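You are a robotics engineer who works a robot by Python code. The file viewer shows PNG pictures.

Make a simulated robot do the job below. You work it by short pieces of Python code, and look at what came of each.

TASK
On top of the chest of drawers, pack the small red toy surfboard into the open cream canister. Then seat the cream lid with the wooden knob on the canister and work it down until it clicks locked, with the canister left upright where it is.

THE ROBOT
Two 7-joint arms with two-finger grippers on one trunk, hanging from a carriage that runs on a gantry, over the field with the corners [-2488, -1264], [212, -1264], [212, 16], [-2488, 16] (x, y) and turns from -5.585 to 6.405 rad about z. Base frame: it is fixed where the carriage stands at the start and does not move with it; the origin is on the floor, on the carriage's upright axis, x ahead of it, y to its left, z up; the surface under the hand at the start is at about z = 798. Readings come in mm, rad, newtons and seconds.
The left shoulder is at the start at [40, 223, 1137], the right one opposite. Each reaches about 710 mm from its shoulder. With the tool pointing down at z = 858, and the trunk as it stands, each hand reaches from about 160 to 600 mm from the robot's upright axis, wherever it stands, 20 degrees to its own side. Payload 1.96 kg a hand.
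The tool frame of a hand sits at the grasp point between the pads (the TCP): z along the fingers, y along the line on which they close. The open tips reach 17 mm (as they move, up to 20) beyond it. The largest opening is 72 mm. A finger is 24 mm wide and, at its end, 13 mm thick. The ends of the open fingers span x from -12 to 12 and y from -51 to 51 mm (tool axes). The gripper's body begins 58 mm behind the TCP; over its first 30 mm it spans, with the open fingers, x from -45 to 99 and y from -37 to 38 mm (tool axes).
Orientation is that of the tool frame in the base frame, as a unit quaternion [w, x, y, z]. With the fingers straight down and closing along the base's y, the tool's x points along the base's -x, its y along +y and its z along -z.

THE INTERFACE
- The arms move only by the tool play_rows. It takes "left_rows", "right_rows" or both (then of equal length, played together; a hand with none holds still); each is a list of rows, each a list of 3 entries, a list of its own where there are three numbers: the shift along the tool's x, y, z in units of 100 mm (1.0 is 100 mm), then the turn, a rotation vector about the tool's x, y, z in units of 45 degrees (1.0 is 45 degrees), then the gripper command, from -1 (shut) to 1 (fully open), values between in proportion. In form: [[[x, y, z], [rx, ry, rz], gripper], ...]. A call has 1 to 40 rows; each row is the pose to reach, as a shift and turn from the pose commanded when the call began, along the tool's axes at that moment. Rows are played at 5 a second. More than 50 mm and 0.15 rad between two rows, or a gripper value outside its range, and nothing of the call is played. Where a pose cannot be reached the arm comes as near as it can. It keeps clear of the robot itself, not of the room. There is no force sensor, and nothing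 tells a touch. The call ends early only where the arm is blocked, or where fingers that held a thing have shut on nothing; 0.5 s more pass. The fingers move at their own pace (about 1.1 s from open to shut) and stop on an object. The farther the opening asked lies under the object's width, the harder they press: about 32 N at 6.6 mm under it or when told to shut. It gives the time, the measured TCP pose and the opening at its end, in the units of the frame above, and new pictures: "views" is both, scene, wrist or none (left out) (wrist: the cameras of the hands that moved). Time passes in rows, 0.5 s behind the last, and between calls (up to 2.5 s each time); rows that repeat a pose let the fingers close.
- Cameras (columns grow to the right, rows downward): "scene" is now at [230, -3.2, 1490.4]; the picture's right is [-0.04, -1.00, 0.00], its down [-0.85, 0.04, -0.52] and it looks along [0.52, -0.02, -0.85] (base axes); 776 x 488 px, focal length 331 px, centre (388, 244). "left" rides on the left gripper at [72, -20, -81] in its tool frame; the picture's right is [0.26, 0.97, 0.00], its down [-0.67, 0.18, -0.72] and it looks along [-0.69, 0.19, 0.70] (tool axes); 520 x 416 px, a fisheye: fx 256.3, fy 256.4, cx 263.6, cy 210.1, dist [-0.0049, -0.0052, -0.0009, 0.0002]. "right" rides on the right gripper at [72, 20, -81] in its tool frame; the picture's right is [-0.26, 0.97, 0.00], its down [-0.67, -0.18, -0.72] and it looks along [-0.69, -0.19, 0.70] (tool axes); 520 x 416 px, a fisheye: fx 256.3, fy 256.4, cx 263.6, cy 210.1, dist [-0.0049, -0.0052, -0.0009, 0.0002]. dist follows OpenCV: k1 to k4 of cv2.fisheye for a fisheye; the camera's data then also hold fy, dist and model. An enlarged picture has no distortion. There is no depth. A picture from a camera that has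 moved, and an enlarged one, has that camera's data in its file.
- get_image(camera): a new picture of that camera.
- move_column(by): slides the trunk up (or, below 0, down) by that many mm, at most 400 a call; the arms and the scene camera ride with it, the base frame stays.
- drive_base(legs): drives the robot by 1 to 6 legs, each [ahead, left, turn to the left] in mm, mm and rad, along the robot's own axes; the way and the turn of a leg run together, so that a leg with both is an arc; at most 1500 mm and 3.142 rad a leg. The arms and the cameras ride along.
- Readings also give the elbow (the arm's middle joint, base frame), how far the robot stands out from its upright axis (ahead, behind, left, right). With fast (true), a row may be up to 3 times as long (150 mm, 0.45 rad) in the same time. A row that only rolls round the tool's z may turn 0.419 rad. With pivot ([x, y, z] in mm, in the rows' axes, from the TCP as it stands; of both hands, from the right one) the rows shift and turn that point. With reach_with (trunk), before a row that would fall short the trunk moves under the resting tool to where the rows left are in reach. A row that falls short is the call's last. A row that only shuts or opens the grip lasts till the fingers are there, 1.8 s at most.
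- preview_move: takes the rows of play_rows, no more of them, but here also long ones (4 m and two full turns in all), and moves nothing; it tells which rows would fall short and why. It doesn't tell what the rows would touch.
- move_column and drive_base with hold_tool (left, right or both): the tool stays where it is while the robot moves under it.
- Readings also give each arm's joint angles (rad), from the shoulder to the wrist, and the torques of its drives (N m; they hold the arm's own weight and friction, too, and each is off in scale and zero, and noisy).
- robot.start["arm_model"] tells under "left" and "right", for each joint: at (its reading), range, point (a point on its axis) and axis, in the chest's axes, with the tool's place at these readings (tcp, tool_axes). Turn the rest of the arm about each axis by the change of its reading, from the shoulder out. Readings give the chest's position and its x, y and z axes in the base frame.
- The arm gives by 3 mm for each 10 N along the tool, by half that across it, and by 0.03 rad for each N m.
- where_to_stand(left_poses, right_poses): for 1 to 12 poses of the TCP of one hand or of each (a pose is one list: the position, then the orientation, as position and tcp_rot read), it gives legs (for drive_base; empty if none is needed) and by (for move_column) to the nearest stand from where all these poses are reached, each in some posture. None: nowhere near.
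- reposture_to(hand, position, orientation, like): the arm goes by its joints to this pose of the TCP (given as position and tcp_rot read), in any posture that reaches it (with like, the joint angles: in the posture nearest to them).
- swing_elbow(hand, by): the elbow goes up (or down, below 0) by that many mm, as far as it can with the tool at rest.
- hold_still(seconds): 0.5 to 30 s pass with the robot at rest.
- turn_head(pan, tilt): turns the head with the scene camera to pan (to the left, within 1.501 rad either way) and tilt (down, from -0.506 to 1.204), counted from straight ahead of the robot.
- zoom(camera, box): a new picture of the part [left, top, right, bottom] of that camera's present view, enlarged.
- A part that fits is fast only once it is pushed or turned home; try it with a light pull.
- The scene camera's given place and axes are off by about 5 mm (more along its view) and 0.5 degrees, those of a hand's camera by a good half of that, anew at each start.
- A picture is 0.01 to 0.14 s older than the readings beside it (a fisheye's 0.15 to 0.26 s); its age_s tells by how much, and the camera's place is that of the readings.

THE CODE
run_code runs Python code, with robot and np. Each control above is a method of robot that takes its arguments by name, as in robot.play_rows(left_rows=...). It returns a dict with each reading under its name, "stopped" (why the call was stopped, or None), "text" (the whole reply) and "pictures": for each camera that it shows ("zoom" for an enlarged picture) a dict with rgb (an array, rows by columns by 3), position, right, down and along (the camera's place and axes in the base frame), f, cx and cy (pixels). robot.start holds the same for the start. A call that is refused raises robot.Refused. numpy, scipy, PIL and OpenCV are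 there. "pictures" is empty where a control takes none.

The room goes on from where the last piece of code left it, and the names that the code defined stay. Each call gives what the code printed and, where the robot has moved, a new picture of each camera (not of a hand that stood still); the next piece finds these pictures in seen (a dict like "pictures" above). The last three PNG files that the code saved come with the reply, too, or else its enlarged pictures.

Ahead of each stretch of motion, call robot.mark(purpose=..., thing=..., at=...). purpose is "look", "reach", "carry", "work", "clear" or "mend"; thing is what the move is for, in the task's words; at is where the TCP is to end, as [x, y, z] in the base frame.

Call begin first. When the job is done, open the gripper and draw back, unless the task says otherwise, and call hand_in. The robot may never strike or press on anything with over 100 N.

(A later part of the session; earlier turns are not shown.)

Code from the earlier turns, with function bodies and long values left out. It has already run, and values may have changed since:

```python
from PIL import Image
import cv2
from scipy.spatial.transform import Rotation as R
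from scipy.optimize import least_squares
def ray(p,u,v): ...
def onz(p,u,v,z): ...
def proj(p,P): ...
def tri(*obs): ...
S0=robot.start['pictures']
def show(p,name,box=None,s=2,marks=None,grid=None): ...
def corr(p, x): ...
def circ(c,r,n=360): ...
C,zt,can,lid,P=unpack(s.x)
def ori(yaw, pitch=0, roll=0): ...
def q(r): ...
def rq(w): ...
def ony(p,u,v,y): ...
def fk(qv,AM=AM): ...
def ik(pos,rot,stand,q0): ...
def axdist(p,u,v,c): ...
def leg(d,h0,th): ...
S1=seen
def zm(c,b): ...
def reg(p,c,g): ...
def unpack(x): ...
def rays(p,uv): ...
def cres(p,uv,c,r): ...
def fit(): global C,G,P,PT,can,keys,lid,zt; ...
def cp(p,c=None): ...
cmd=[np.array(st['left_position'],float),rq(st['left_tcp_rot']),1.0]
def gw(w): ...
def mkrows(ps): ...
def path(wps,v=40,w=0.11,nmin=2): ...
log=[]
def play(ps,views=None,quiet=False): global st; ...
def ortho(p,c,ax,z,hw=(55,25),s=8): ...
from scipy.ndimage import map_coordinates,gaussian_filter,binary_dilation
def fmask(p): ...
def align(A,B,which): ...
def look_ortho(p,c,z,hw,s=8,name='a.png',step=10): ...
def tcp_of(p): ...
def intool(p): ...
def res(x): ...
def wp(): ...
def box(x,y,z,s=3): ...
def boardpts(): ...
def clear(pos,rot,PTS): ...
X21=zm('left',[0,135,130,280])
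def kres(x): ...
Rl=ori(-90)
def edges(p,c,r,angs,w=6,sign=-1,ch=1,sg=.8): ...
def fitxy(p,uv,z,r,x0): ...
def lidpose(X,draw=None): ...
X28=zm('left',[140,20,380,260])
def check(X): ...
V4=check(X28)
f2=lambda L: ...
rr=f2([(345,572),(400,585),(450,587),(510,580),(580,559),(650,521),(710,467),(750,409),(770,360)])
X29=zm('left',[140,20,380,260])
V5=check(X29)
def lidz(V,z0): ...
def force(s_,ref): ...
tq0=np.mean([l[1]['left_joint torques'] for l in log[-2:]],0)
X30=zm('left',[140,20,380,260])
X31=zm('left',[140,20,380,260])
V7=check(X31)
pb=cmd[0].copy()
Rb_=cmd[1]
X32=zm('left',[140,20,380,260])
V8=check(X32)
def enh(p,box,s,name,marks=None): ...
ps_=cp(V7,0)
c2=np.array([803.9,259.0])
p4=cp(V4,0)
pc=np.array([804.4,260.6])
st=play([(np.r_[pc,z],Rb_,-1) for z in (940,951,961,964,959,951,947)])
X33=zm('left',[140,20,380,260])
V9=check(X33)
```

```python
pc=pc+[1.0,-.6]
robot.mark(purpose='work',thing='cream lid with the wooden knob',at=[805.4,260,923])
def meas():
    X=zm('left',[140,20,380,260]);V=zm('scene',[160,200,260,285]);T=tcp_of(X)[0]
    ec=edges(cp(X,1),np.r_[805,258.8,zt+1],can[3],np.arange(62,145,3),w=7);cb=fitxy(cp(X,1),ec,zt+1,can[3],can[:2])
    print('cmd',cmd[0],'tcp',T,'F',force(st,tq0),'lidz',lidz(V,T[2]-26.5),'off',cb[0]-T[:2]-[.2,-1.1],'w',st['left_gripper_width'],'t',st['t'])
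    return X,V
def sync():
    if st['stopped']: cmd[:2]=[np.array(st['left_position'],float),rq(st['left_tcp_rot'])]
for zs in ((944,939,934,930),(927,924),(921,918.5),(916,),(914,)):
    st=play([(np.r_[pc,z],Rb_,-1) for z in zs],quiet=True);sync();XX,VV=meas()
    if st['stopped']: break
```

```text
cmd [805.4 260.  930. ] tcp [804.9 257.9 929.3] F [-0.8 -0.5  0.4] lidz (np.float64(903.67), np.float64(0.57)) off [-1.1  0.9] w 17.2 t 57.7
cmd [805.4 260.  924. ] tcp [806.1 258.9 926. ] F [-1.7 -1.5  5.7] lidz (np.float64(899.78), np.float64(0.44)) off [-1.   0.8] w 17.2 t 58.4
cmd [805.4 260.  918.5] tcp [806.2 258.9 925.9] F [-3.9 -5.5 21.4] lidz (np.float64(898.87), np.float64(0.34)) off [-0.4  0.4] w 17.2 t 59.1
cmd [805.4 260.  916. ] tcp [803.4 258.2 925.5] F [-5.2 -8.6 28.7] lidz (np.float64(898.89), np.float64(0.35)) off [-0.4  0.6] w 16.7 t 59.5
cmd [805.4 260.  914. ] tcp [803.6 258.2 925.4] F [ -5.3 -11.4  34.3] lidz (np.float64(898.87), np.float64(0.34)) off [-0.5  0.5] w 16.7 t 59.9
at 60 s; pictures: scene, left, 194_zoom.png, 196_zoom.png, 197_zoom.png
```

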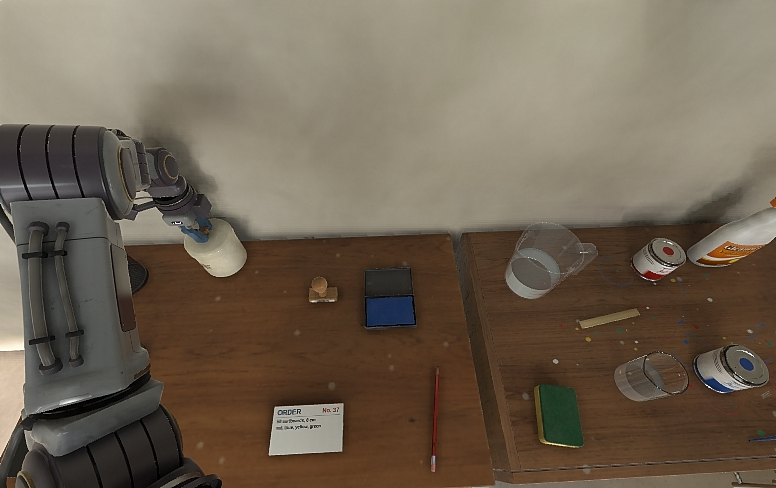

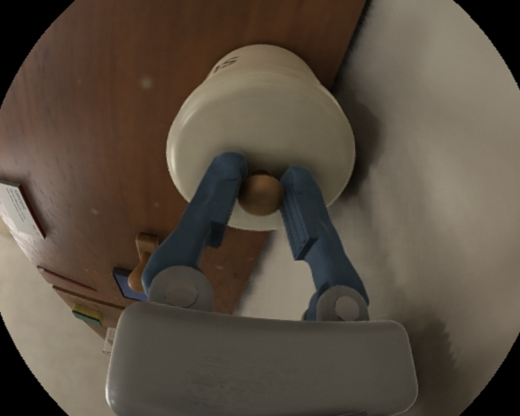

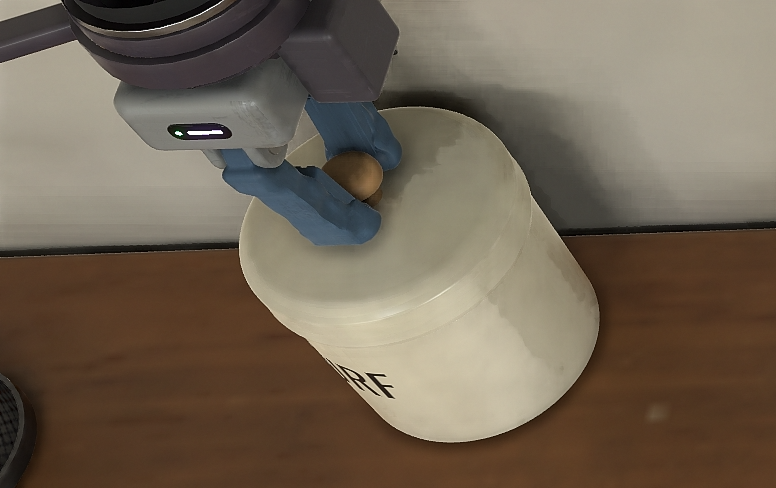

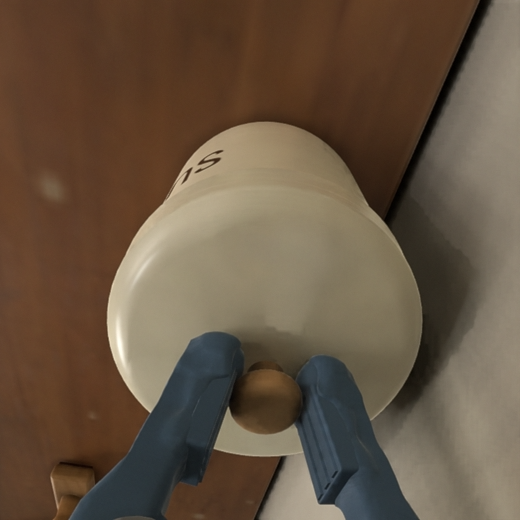

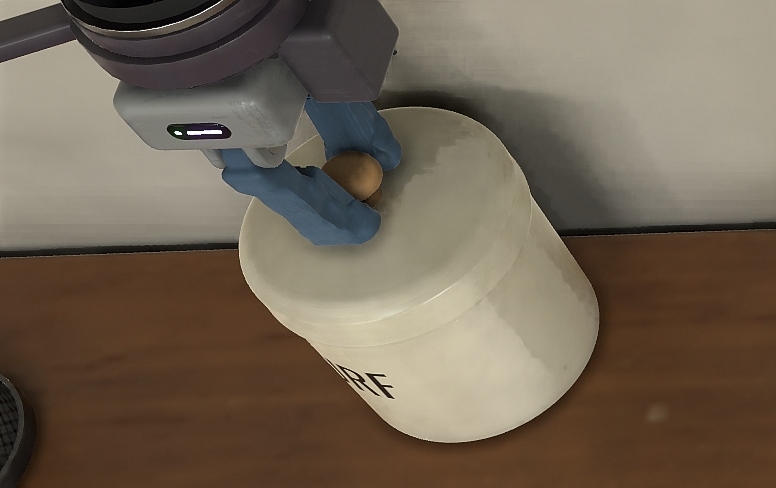

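```python
for i,z in enumerate((911.5,909,906.5)):
    st=play([(np.r_[pc+np.array([-.3,-.7])*(i+1),z],Rb_,-1)],quiet=True);sync();XX,VV=meas()
    if st['stopped'] or lidz(VV,899)[0]<898: break
```

```text
STOPPED t: 60.6
left_position: [804.1, 258.4, 925.9]
left_tcp_rot: [0.0, 0.71, 0.704, -0.001]
left_gripper_width: 16.7
left_joint angles: [2.424, 0.677, -1.014, 1.452, -0.431, -0.738, -1.613]
left_joint torques: [6.54, -9.59, -1.16, -3.52, -0.22, -0.03, 0.08]
left_elbow: [618.9, 168.9, 1271.4]
right_position: [165.5, -484.1, 1167.7]
right_tcp_rot: [0.0, 0.385, 0.923, 0.0]
right_gripper_width: 72.0
right_joint angles: [2.831, -0.124, -0.955, 1.689, -1.028, -1.19, 0.072]
right_joint torques: [7.12, -2.0, -1.67, -5.73, -0.04, -0.14, -0.06]
right_elbow: [148.8, -237.0, 1378.3]
left joints allow a turn about the tool's z of: [1.92, -5.76]
trunk travel left (down, up): [-461.0, 379.0]
robot x, y, heading: [204.9, 4.2, -0.794]
stands out: [365.0, 94.0, 661.0, 426.0]
chest position: [207.0, 5.9, 1136.0]
chest axes: [[0.7032, -0.711, -0.0002], [0.711, 0.7032, 0.0002], [0.0, -0.0003, 1.0]]
head pan, tilt: [0.749, 0.998]
stopped in row 1 (left hand): the arm was blocked; the commanded pose is now the measured one
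cmd [804.1 258.4 925.9] tcp [803.4 257.9 925.4] F [ 0.3  2.7 -1.3] lidz (np.float64(898.74), np.float64(0.3)) off [-0.1  0.8] w 16.7 t 60.6
at 61 s; pictures: scene, 200_zoom.png, 201_zoom.png
```

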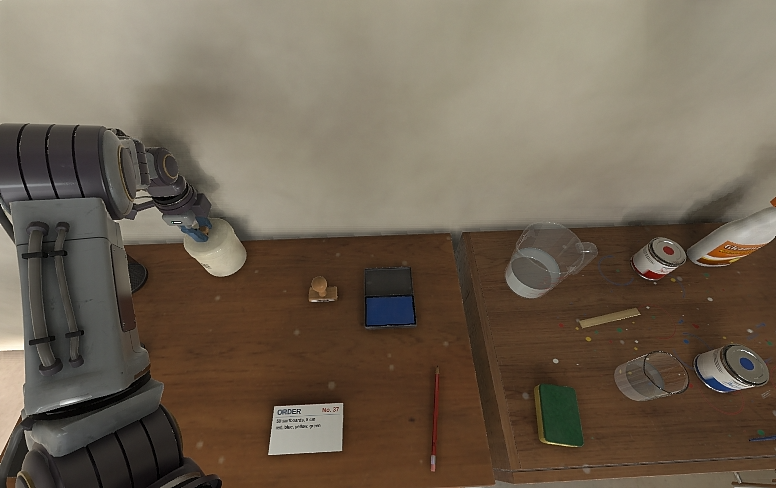

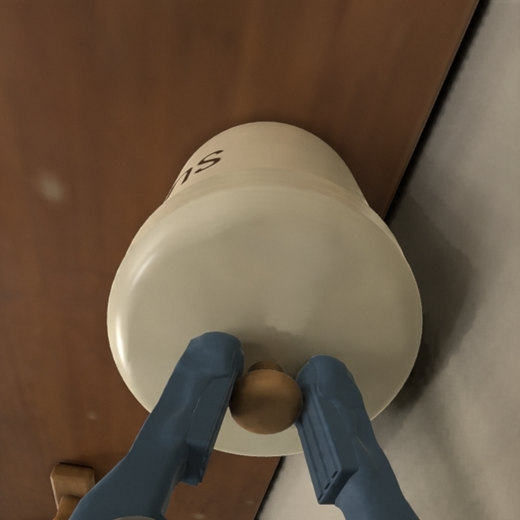

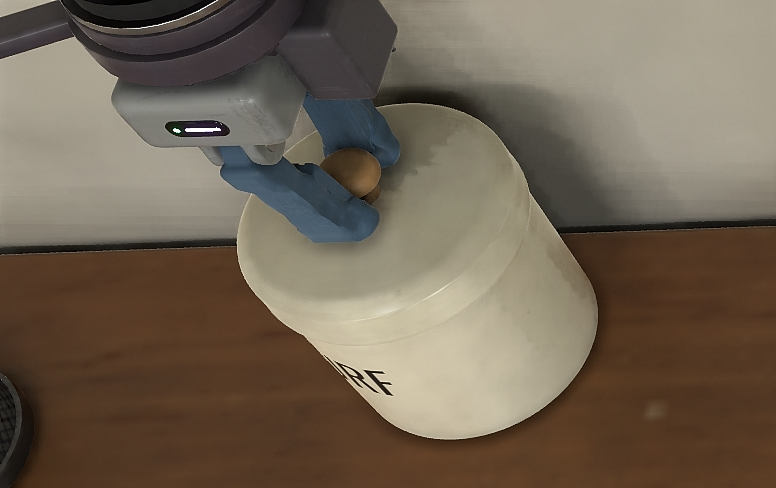

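```python
pb=cmd[0].copy();Rb_=cmd[1]
robot.mark(purpose='work',thing='cream lid with the wooden knob',at=[float(pb[0]),float(pb[1]),922])
st=play([(pb+[-.3,-.6,-8],Rb_,-1),(pb+[-.8,-1.8,-21],Rb_,-1)],quiet=True);sync();XX,VV=meas()
```

```text
STOPPED t: 61.7
left_position: [803.9, 257.9, 925.8]
left_tcp_rot: [-0.001, 0.711, 0.703, 0.0]
left_gripper_width: 16.7
left_joint angles: [2.421, 0.675, -1.014, 1.456, -0.435, -0.735, -1.611]
left_joint torques: [5.95, -8.17, -0.6, -3.11, -0.18, -0.22, 0.1]
left_elbow: [618.9, 168.9, 1271.4]
right_position: [165.7, -484.1, 1168.0]
right_tcp_rot: [0.0, 0.385, 0.923, 0.0]
right_gripper_width: 72.0
right_joint angles: [2.831, -0.126, -0.956, 1.691, -1.028, -1.19, 0.072]
right_joint torques: [7.22, -1.83, -2.03, -5.82, 0.04, -0.16, -0.08]
right_elbow: [148.8, -237.0, 1378.3]
left joints allow a turn about the tool's z of: [1.92, -5.76]
trunk travel left (down, up): [-462.0, 378.0]
robot x, y, heading: [204.8, 4.1, -0.794]
stands out: [365.0, 94.0, 660.0, 426.0]
chest position: [207.2, 6.8, 1137.9]
chest axes: [[0.7032, -0.711, 0.0], [0.711, 0.7032, 0.0004], [-0.0003, -0.0003, 1.0]]
head pan, tilt: [0.749, 0.998]
stopped in row 2 (left hand): the arm was blocked; the commanded pose is now the measured one
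cmd [803.9 257.9 925.8] tcp [803.9 258.  924.9] F [-0.4  2.2  3.4] lidz (np.float64(898.81), np.float64(0.32)) off [0.  0.8] w 16.7 t 61.7
at 62 s; pictures: scene, 204_zoom.png, 205_zoom.png
```

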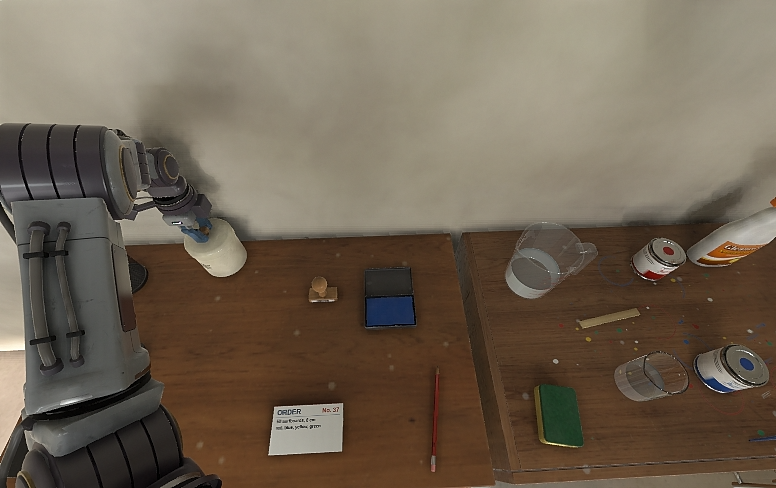

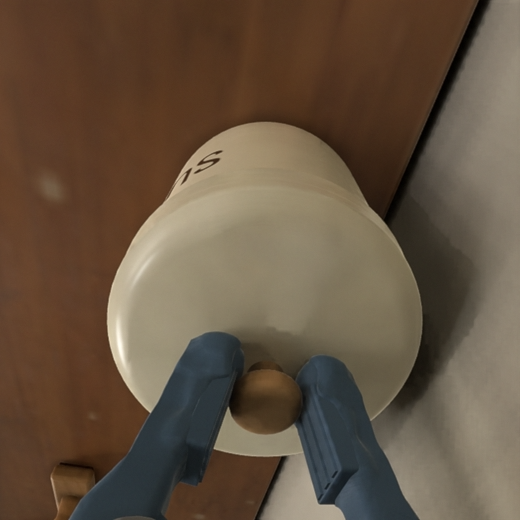

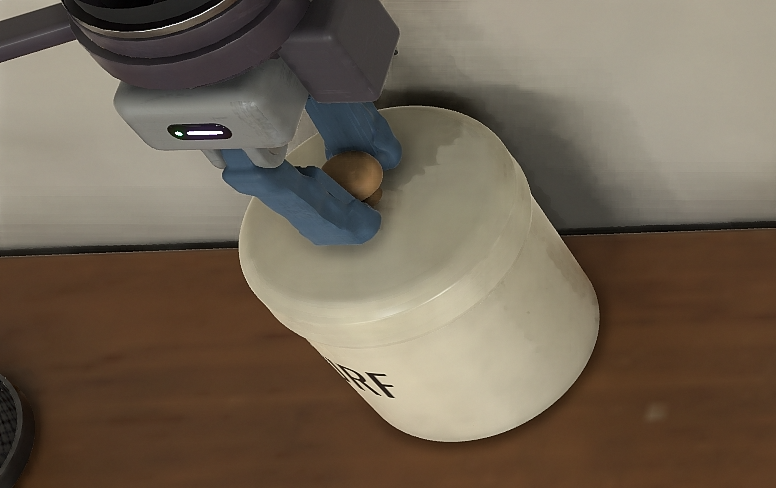

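```python
Xa,Va=XX,VV
pb=cmd[0].copy();Rb_=cmd[1]
robot.mark(purpose='work',thing='cream lid with the wooden knob',at=[float(pb[0]),float(pb[1]),float(pb[2])])
st=play([(pb+[0,0,.6],R.from_euler('z',-a_,degrees=True)*Rb_,-1) for a_ in (3,8,12)]);sync();XX,VV=meas()
Image.fromarray(cv2.resize(np.dstack([Va['rgb'][...,1],VV['rgb'][...,1],VV['rgb'][...,1]]),None,fx=1.5,fy=1.5)).save('b.png')
Image.fromarray(cv2.resize(np.dstack([Xa['rgb'][...,1],XX['rgb'][...,1],XX['rgb'][...,1]]),None,fx=1.5,fy=1.5)).save('a.png')
```

```text
t 62.7 pos [803.4, 255.4, 925.1] err [-0.5 -2.5 -1.3] rot err [-0.4, 0.13, 0.15] w 16.7 tq [6.33, -9.21, -2.37, -3.68, 0.08, 0.0, 0.04] chest [206.8, 6.4, 1138.4]
cmd [803.9 257.9 926.4] tcp [804.5 256.9 925.9] F [ 2.3  1.1 -2. ] lidz (np.float64(897.51), np.float64(0.15)) off [0.3 0.6] w 16.7 t 62.7
at 63 s; pictures: scene, left, b.png, a.png
```

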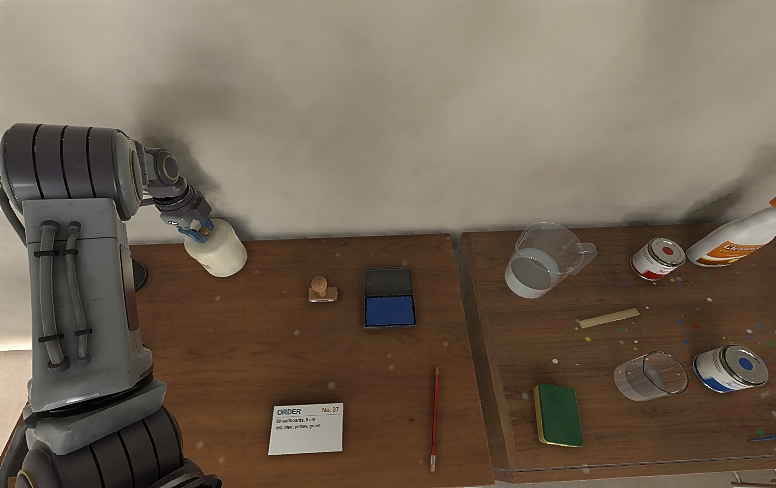

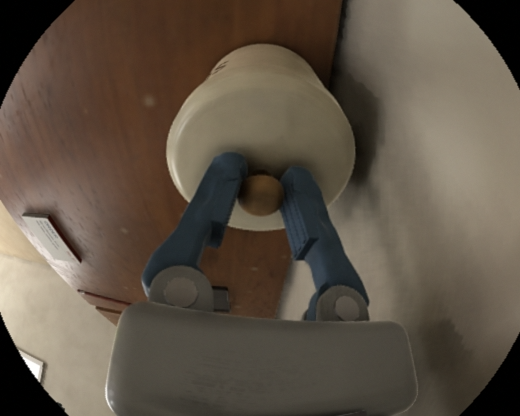

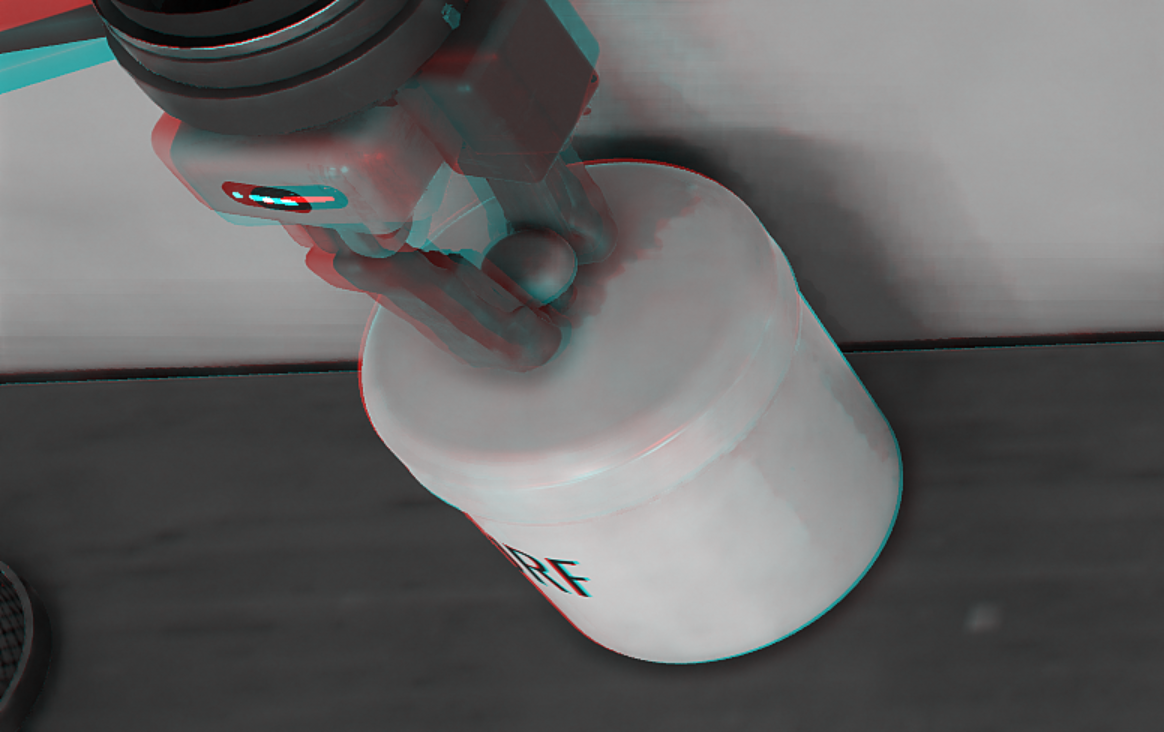

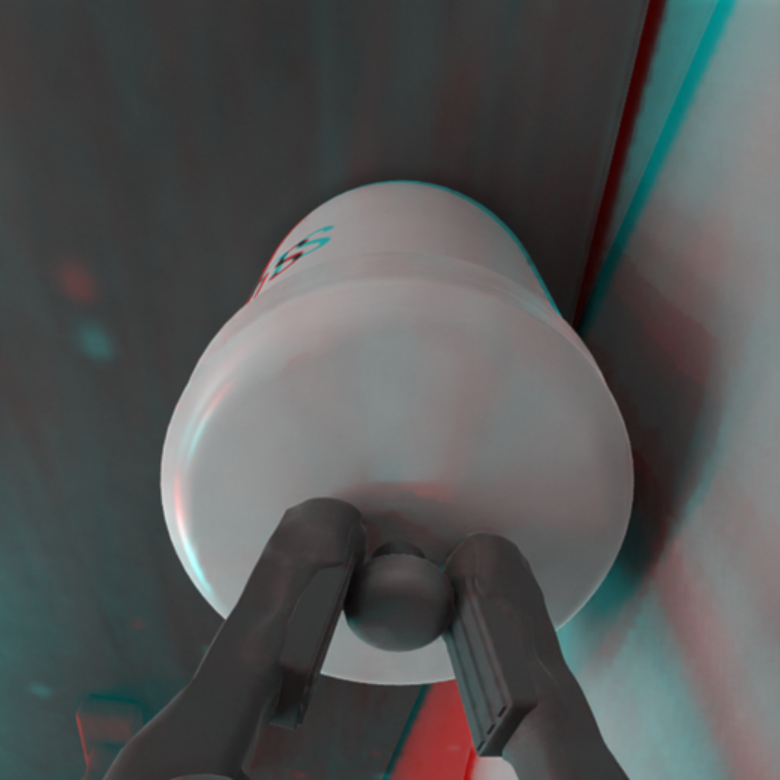

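```python
Xb,Vb=XX,VV
pb=cmd[0].copy();Rb_=cmd[1]
def base(V):
    ps_=cp(V,0);eb_=edges(ps_,np.r_[803.6,258.0,zt+1],can[3],np.arange(150,290,5),w=10);return fitxy(ps_,eb_,zt+1,can[3],can[:2])[0]
print(base(Va),base(Vb))
robot.mark(purpose='work',thing='cream lid with the wooden knob',at=[float(pb[0]),float(pb[1]),float(pb[2]+4)])
out=[]
for dz in (2,4.5):
    st=play([(pb+[.4,.8,dz],Rb_,-1)],quiet=True);sync();XX,VV=meas();print(base(VV));out.append((XX,VV))
Image.fromarray(cv2.resize(np.dstack([Vb['rgb'][...,1],VV['rgb'][...,1],VV['rgb'][...,1]]),None,fx=1.5,fy=1.5)).save('b.png')
Image.fromarray(cv2.resize(np.dstack([Xb['rgb'][...,1],XX['rgb'][...,1],XX['rgb'][...,1]]),None,fx=1.5,fy=1.5)).save('a.png')
```

```text
[803.7 257.8] [803.1 256.2]
cmd [804.3 258.7 928.4] tcp [805.2 256.7 928.8] F [ 2.   0.3 -2. ] lidz (np.float64(899.74), np.float64(0.13)) off [1.7 2.3] w 16.7 t 63.3
[803.  256.3]
cmd [804.3 258.7 930.9] tcp [806.3 256.5 930.1] F [ 2.2  1.9 -4.4] lidz (np.float64(902.89), np.float64(0.24)) off [-1.4  4.8] w 16.7 t 64.0
[803.  256.4]
at 64 s; pictures: scene, left, b.png, a.png
```

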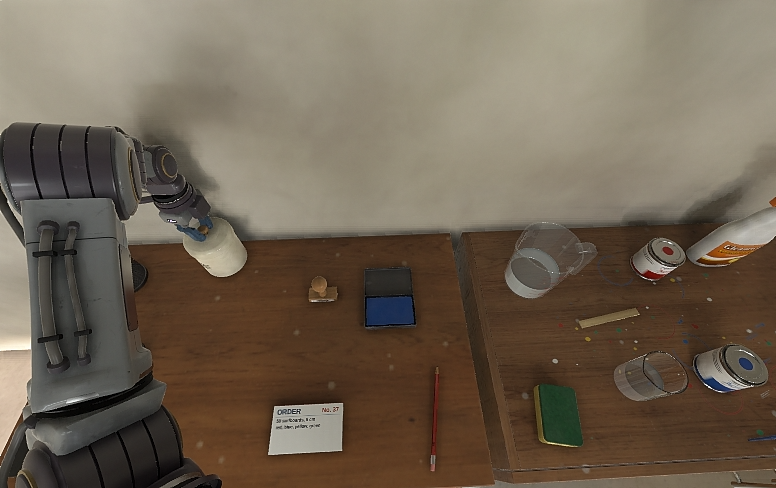

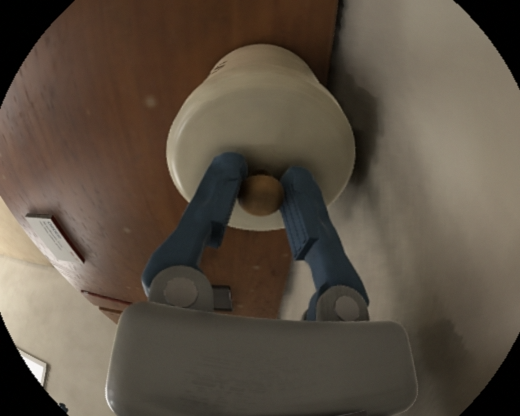

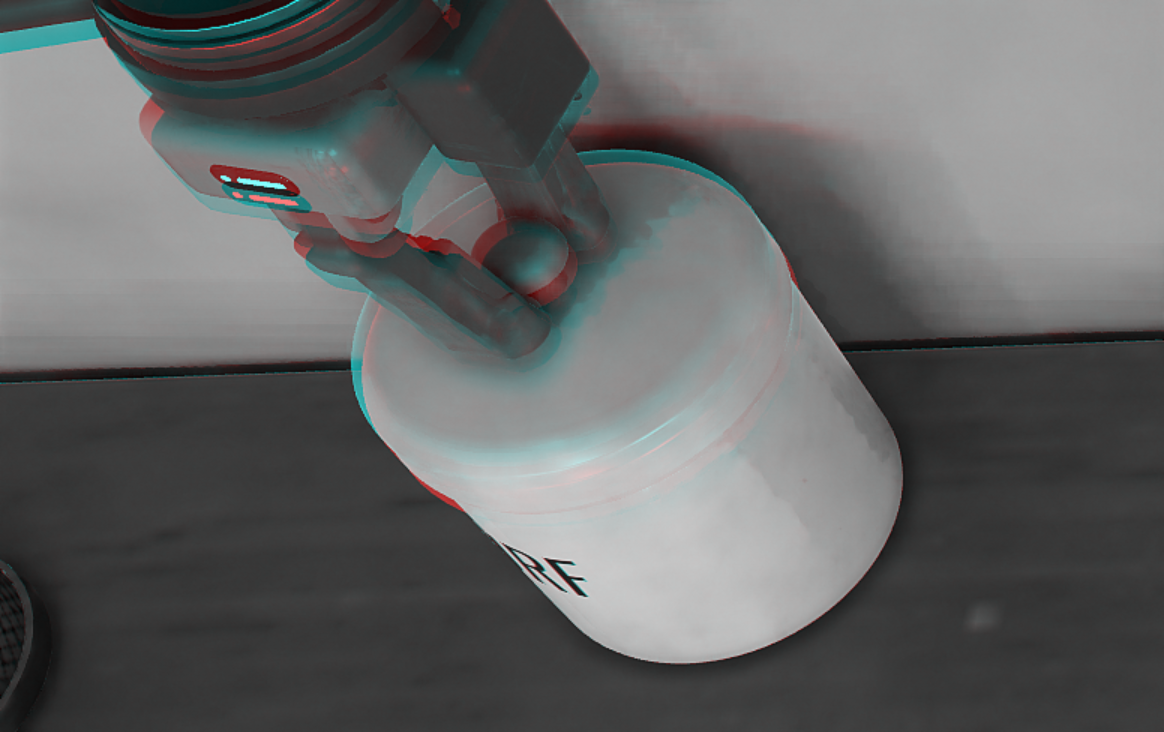

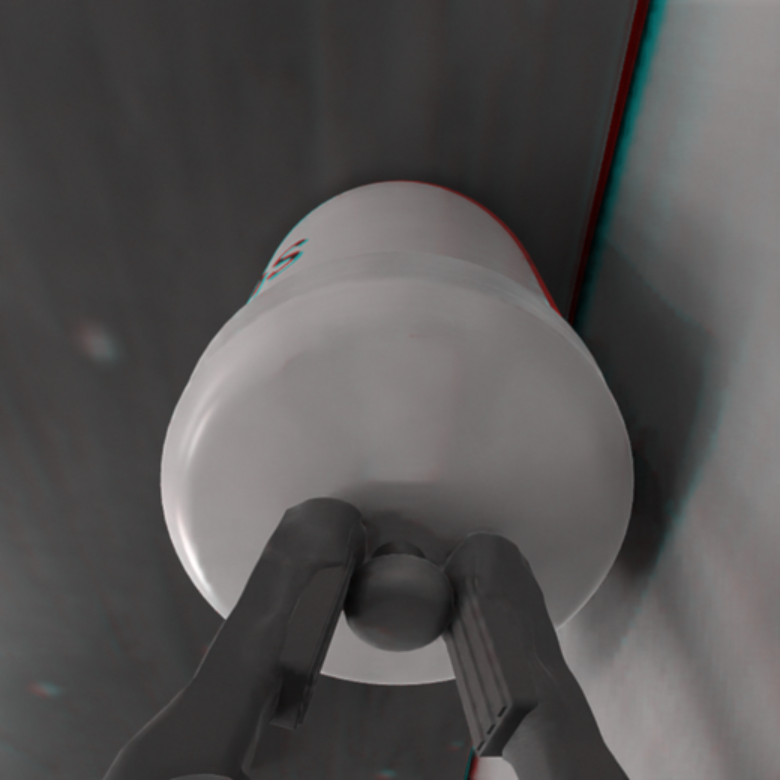

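```python
def wallimg(p,x,ys,zs):
    Y,Z=np.meshgrid(ys,zs);uv=proj(p,np.c_[np.full(Y.size,x),Y.ravel(),Z.ravel()])
    g_=np.log(gaussian_filter(p['rgb'].astype(float).mean(2),1)+1)
    return map_coordinates(g_,[uv[:,1],uv[:,0]],order=1,mode='nearest').reshape(Y.shape)
def bp(a): return gaussian_filter(a,1.5)-gaussian_filter(a,8)
Sn=robot.get_image(camera='scene')['pictures']['scene']
for A,B,ys,zs in ((cp(S0['scene'],0),cp(Sn,0),np.arange(-600,100,3),np.arange(1000,1400,3)),(cp(S1['scene'],0),cp(Sn,0),np.arange(-600,50,3),np.arange(1000,1350,3)),(cp(S1['left'],1),cp(Sn,0),np.arange(60,330,2),np.arange(980,1200,2)),(cp(S1['left'],1),cp(S0['scene'],0),np.arange(-180,20,2),np.arange(860,1050,2))):
    sc=[np.corrcoef(bp(wallimg(A,x,ys,zs)).ravel(),bp(wallimg(B,x,ys,zs)).ravel())[0,1] for x in range(840,920,2)]
    print(840+2*np.argmax(sc),round(max(sc),2))
V10=zm('scene',[95,115,255,285]);Tp,Tr=tcp_of(XX)
pts_=np.array([[x,y,z] for x in (-45,) for y in np.arange(-30,31,5) for z in (-60,-100)])
show(V10,'a.png',[150,100,600,400],2,marks=[(proj(cp(V10,0),Tp+Tr.apply(pts_)),(0,255,0))],grid=20)
```

```text
854 0.41
908 0.09
844 0.31
840 0.08
at 64 s; pictures: a.png
```

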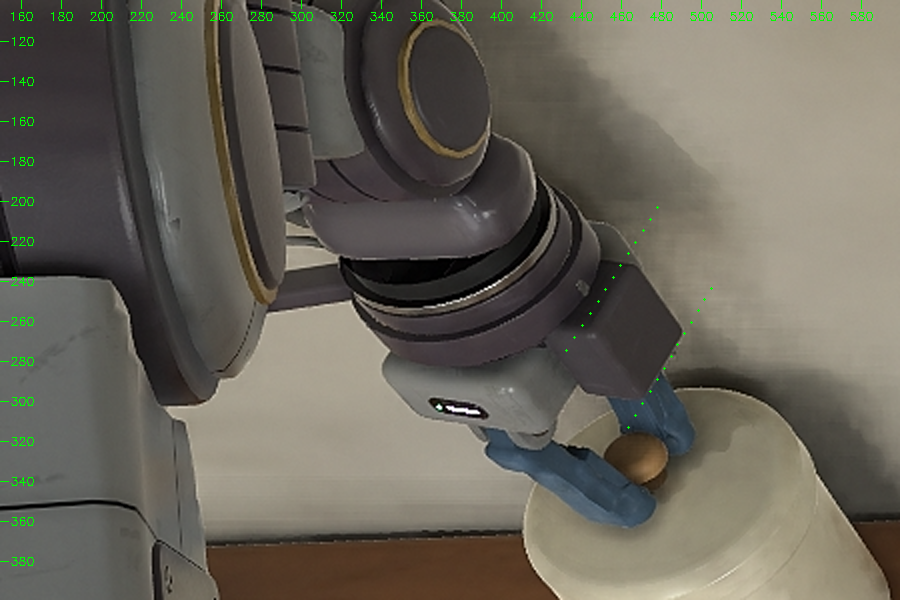

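```python
pc=cmd[0][:2].copy();Rb_=cmd[1]
yaw0=-102.5
def Ry(yaw): return R.from_euler('z',yaw-yaw0,degrees=True)*Rb_
ps=[(np.r_[pc,z],Rb_,-1) for z in (940,953)]
ys=yaw0+np.cumsum([10,21,23,23,23,23,23,23,17,6.5]);zs=[960,964,964,964,964,963,960,956,952,950]
ps+=[(np.r_[pc,z],Rb_*R.from_euler('z',-(y_-yaw0),degrees=True),-1) for y_,z in zip(ys,zs)]
pv=robot.preview_move(left_rows=mkrows(ps))['text'];print(ys[-1],pv)
if 'every row' in pv:
    robot.mark(purpose='mend',thing='cream lid with the wooden knob',at=[float(pc[0]),float(pc[1]),950])
    st=play(ps);sync()
    X34=zm('left',[140,20,380,260]);V11=zm('scene',[160,200,260,285]);T,Tr=tcp_of(X34);print(T,np.degrees((Tr*ori(90).inv()).as_rotvec()).round(2).tolist(),st['left_joint angles'],base(V11))
```

```text
90.0 left hand would fall short: row 11, 12 (row 11: joint 5, 7 at its end (1 is at the shoulder); short by 2.0 mm and 1.222 rad; another posture of the arm reaches the last pose; with reach_with the robot looks for a place from which the rows are in reach)
at 64 s; pictures: scene
```

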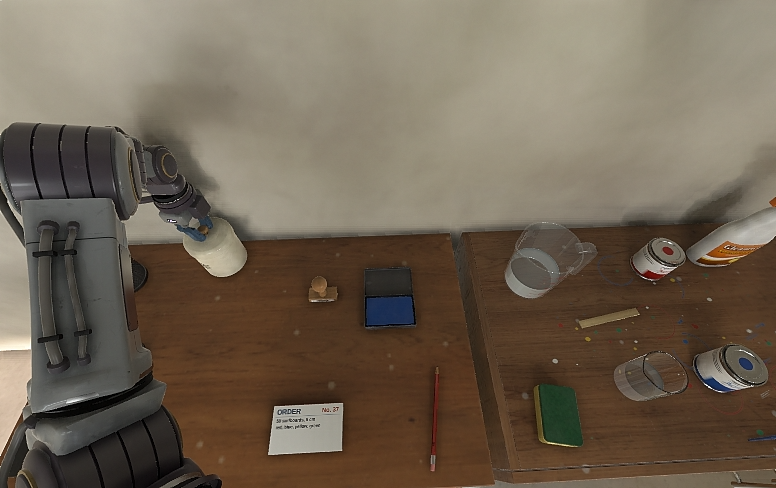

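```python
def mkrows(ps):
    rows=[];prev=np.zeros(3)
    for p_,r_,g in ps:
        rv=(cmd[1].inv()*r_).as_rotvec();n=np.linalg.norm(rv)
        if n>1 and np.linalg.norm(rv*(1-2*np.pi/n)-prev)<np.linalg.norm(rv-prev): rv=rv*(1-2*np.pi/n)
        prev=rv
        rows.append([[float(a) for a in cmd[1].inv().apply(np.array(p_)-cmd[0])/100],[round(float(a),9) for a in rv/(np.pi/4)],float(g)])
    return rows
pv=robot.preview_move(left_rows=mkrows(ps))['text'];print(ys[-1],pv)
if 'every row' in pv:
    robot.mark(purpose='mend',thing='cream lid with the wooden knob',at=[float(pc[0]),float(pc[1]),950])
    st=play(ps);sync()
    X34=zm('left',[140,20,380,260]);V11=zm('scene',[160,200,260,285]);T,Tr=tcp_of(X34);print(T,np.degrees((Tr*ori(90).inv()).as_rotvec()).round(2).tolist(),st['left_joint angles'],base(V11))
```

```text
90.0 every row is in reach
Traceback (most recent call last):
  File "code71", line 12, in <module>
    st=play(ps);sync()
  File "code12", line 19, in play
    st=robot.play_rows(left_rows=mkrows(ps),**kw)
Refused: row 3 steps farther than a row can; nothing moved
at 64 s; pictures: scene
```

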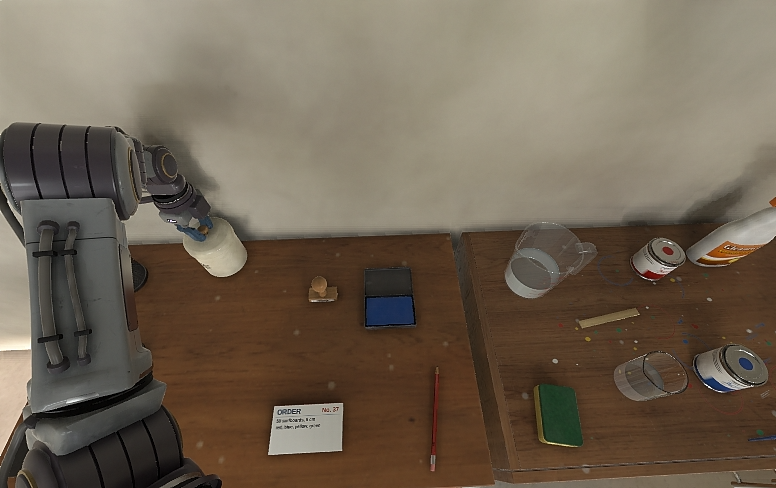

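```python
dy=np.cumsum([0,0,8,16,23,23,23,23,23,23,20,8,2.5]);zs=[940,953,962]+[962]*8+[955,950]
ps=[(np.r_[pc,z],Rb_*R.from_euler('z',-d_,degrees=True),-1) for d_,z in zip(dy,zs)]
robot.mark(purpose='mend',thing='cream lid with the wooden knob',at=[float(pc[0]),float(pc[1]),950])
st=play(ps);sync()
X34=zm('left',[140,20,380,260]);V11=zm('scene',[160,200,260,285]);T,Tr=tcp_of(X34);print(dy[-1],T,np.degrees((Tr*ori(90).inv()).as_rotvec()).round(2).tolist(),st['left_joint angles'],base(V11))
```

```text
t 67.1 pos [804.5, 258.1, 950.1] err [ 0.2 -0.6  0.1] rot err [-0.42, 0.43, -0.34] w 16.7 tq [5.59, -11.97, 2.53, -3.74, 0.08, 0.1, 0.11] chest [206.7, 6.4, 1138.4]
192.5 [803.6 258.1 948.6] [-0.51, 0.46, -0.41] [2.848, 0.895, -0.66, 1.428, 0.611, -0.773, 0.908] [803.  256.3]
at 67 s; pictures: scene, left, 226_zoom.png, 227_zoom.png
```

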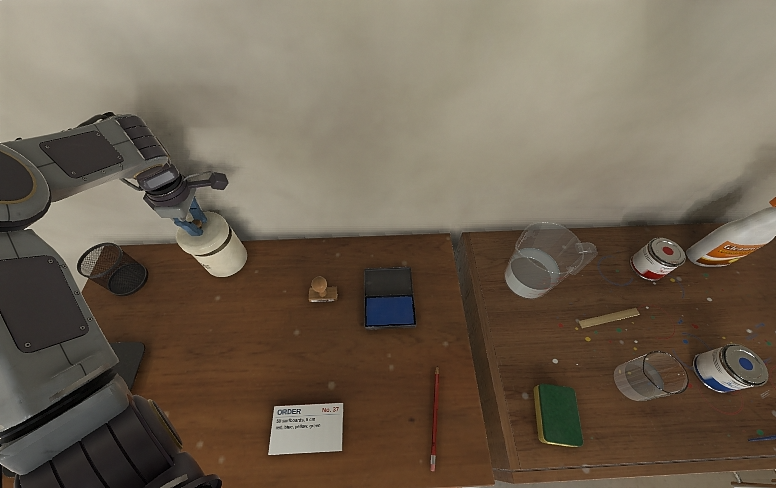

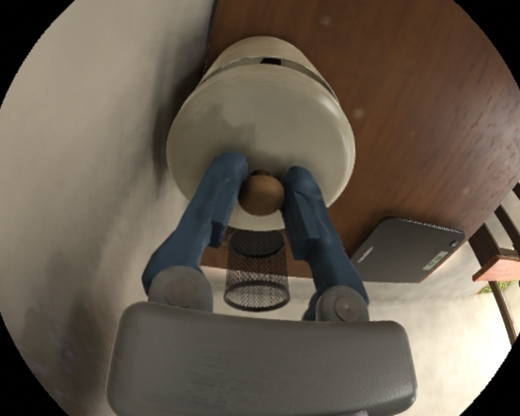

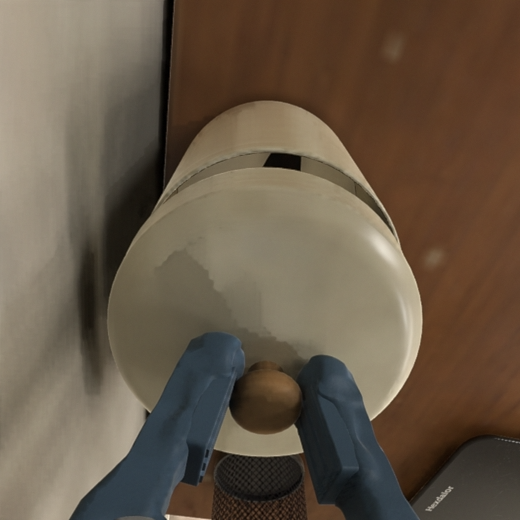

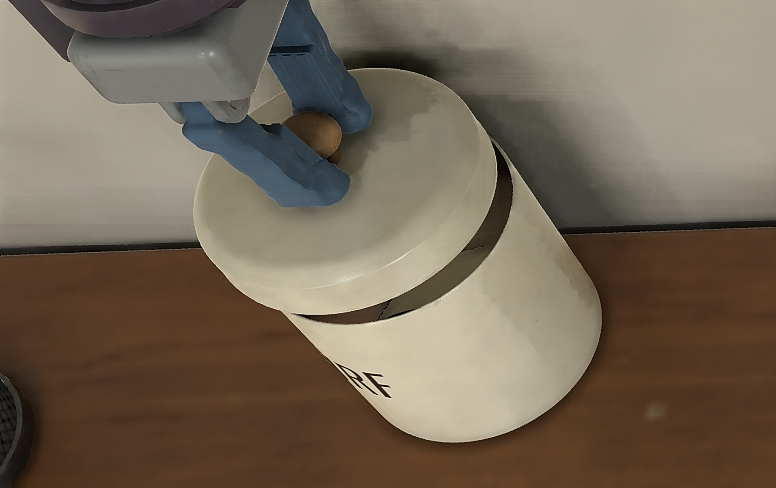

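```python
def off(X):
    p=cp(X,1);T,Tr=tcp_of(X);az=np.degrees(np.arctan2(*Tr.apply([1,0,0])[1::-1]))
    c=T[:2].copy()
    for w in (12,5):
        ec=edges(p,np.r_[c,zt+1],can[3],az+np.arange(-25,55,3),w=w);c,sd=fitxy(p,ec,zt+1,can[3],c)
    return c-(T+Tr.apply([.45,.1,40]))[:2],round(sd,2),round(az-180,1)
for X in (X29,X30,X31,Xa,Xb,X34): print(off(X))
def lidfit(V,z0):
    ps_=cp(V,0);c2=base(V)
    e=np.vstack([edges(ps_,np.r_[c2,z0],49.3,np.arange(-30,12,3),w=9),edges(ps_,np.r_[c2,z0],49.3,np.arange(112,130,2),w=9)])
    return fitxy(ps_,e,z0,49.3,c2)[0]-c2,e
d,e=lidfit(V11,921.9);print(d,lidfit(Va,898.8)[0])
show(V11,'a.png',[120,30,640,480],2,marks=[(e,(255,0,0))])
```

```text
(array([-0.3, -1.4]), np.float64(0.07), np.float64(-90.1))
(array([-0. , -0.9]), np.float64(0.08), np.float64(-90.2))
(array([-0.1, -0.9]), np.float64(0.1), np.float64(-90.3))
(array([ 0.1, -0.8]), np.float64(0.07), np.float64(-90.6))
(array([ 0.6, -0.8]), np.float64(0.09), np.float64(-102.5))
(array([-0.5, -4.1]), np.float64(0.07), np.float64(-270.4))
[0.5 2.8] [-0.1 -0.1]
at 67 s; pictures: a.png
```

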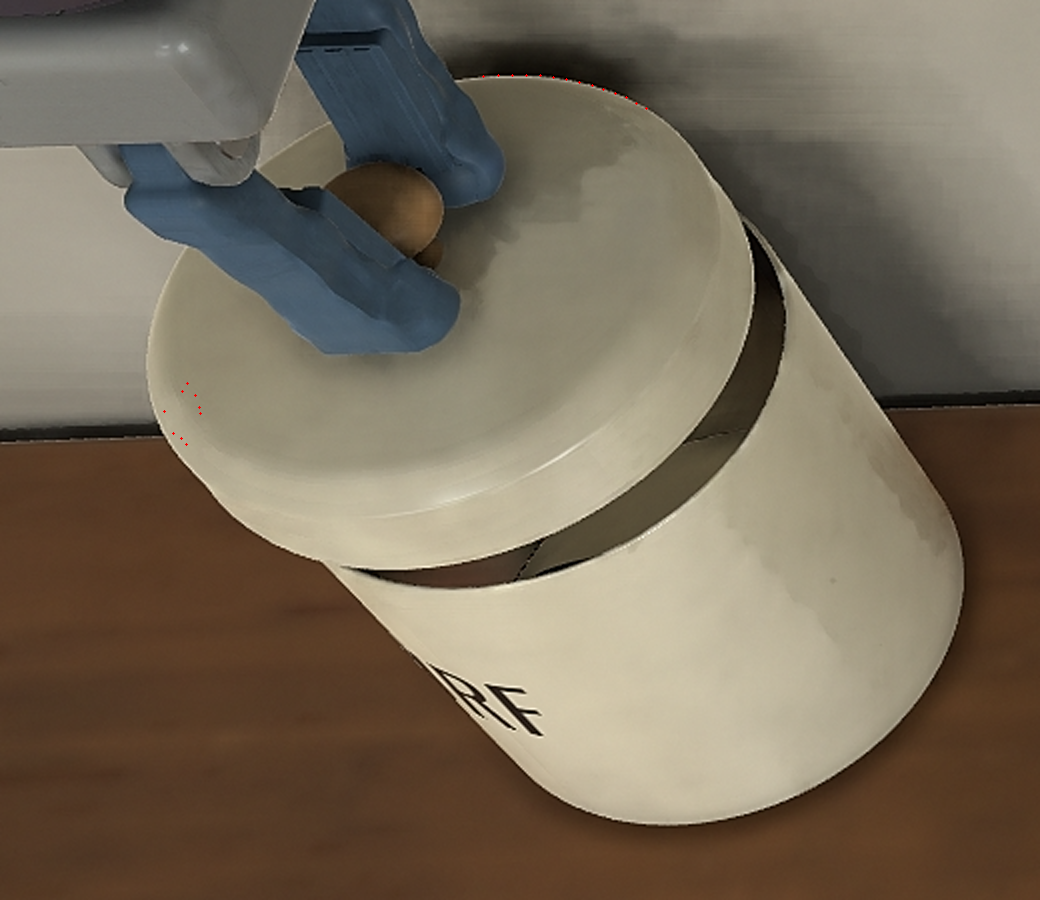

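```python
def off2(X):
    d,sd,az=off(X);return d+tcp_of(X)[1].apply([.85,0,0])[:2]
pc=pc+[-.8,-4.9];Rc=R.from_rotvec(np.radians([.45,-.4,0]))*cmd[1]
st=play([(np.r_[pc,z],Rc,-1) for z in (948,944.5)]);sync()
X35=zm('left',[140,20,380,260]);V12=zm('scene',[160,200,260,285]);T,Tr=tcp_of(X35);print(T,np.degrees((Tr*ori(90).inv()).as_rotvec()).round(2).tolist(),off2(X35),lidz(V12,T[2]-26.5))
```

```text
t 68.1 pos [803.0, 252.6, 944.8] err [-0.5 -1.2  0.3] rot err [-0.46, 0.26, -0.26] w 16.7 tq [5.29, -11.68, 2.78, -4.23, 0.11, 0.03, 0.11] chest [206.7, 6.3, 1138.4]
[802.6 253.4 943.6] [0.09, -0.0, -0.34] [ 0.7 -0.4] (np.float64(915.38), np.float64(0.1))
at 68 s; pictures: scene, left, 230_zoom.png, 231_zoom.png
```

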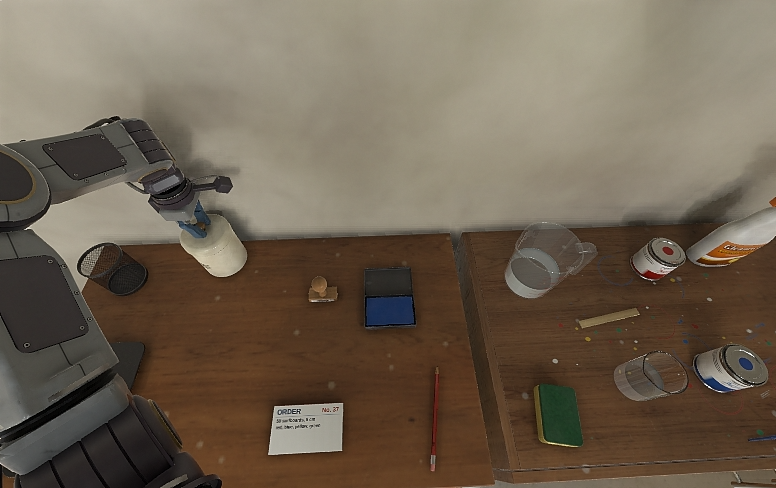

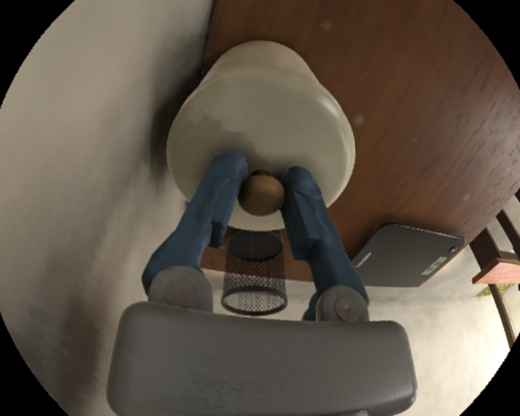

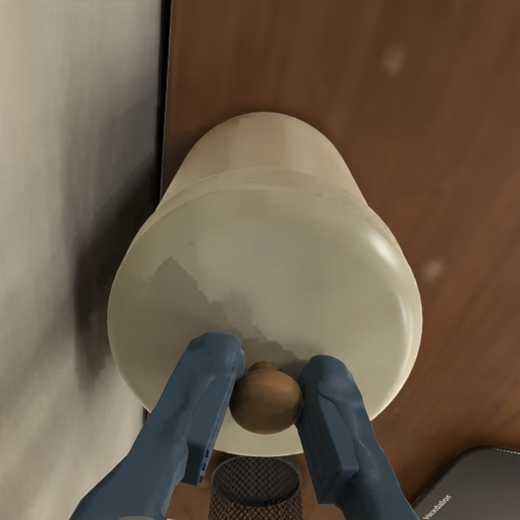

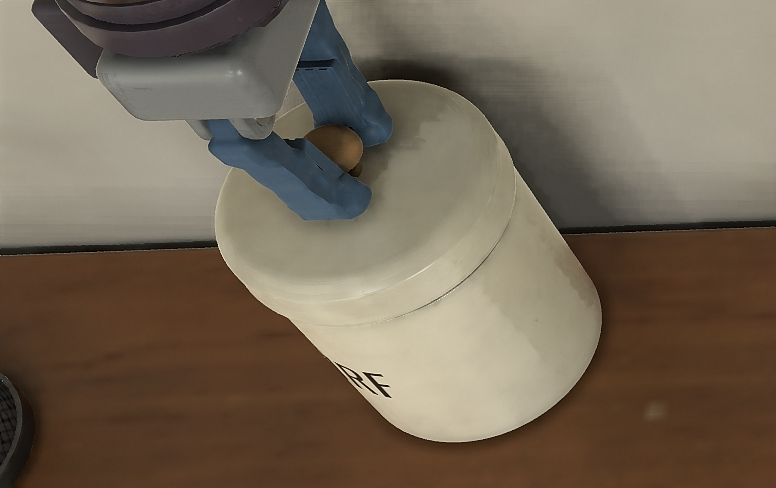

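```python
tq0=np.mean([l[1]['left_joint torques'] for l in log[-2:]],0)
def unwrap(V):
    c2=base(V);A,Z=np.meshgrid(np.radians(np.arange(135,300,.25)),np.arange(872,820,-.25))
    uv=proj(cp(V,0),np.c_[c2[0]+47.5*np.cos(A).ravel(),c2[1]+47.5*np.sin(A).ravel(),Z.ravel()])
    return map_coordinates(V['rgb'][...,1].astype(float),[uv[:,1],uv[:,0]],order=1).reshape(A.shape)
def label(V):
    u=unwrap(V);i=np.nonzero((u<0.6*np.median(u)).sum(0)>2)[0];return 135+.25*i.max() if len(i) else None
def meas():
    X=zm('left',[140,20,380,260]);V=zm('scene',[160,200,260,285]);T,Tr=tcp_of(X)
    print('cmd',cmd[0],'tcp',T,'yaw',off(X)[2],'tilt',np.degrees(Tr.apply([0,0,1])[:2]),'F',force(st,tq0),'lidz',lidz(V,T[2]-26.5)[0],'off',off2(X),'base',base(V),'label',label(V),'w',st['left_gripper_width'],'j7',st['left_joint torques'][6])
    return X,V
print(label(V5),label(V12))
pc=pc+[.7,-.2]
robot.mark(purpose='work',thing='cream lid with the wooden knob',at=[float(pc[0]),float(pc[1]),925])
st=play([(np.r_[pc,z],Rc,-1) for z in (941,935,929,925,922.5)],quiet=True);sync();XX,VV=meas()
if not st['stopped']:
    st=play([(cmd[0],Rc*R.from_euler('z',a_,degrees=True),-1) for a_ in (5,13,20)],quiet=True);sync();XX,VV=meas()
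```

```text
299.75 299.75
cmd [804.2 253.6 922.5] tcp [803.4 253.9 926.2] yaw -270.4 tilt [-0.1  0. ] F [-1.2 -1.8  9.2] lidz 898.84 off [-0.2  0.4] base [803.1 256.6] label 299.75 w 16.7 j7 0.08
cmd [804.2 253.6 922.5] tcp [806.4 252.5 925.2] yaw -289.9 tilt [0.1 0. ] F [2.4 0.1 5.5] lidz 898.65 off [-0.1  0.6] base [805.5 256.3] label 299.75 w 16.7 j7 -0.05
at 71 s; pictures: scene, left, 235_zoom.png, 237_zoom.png, 238_zoom.png
```

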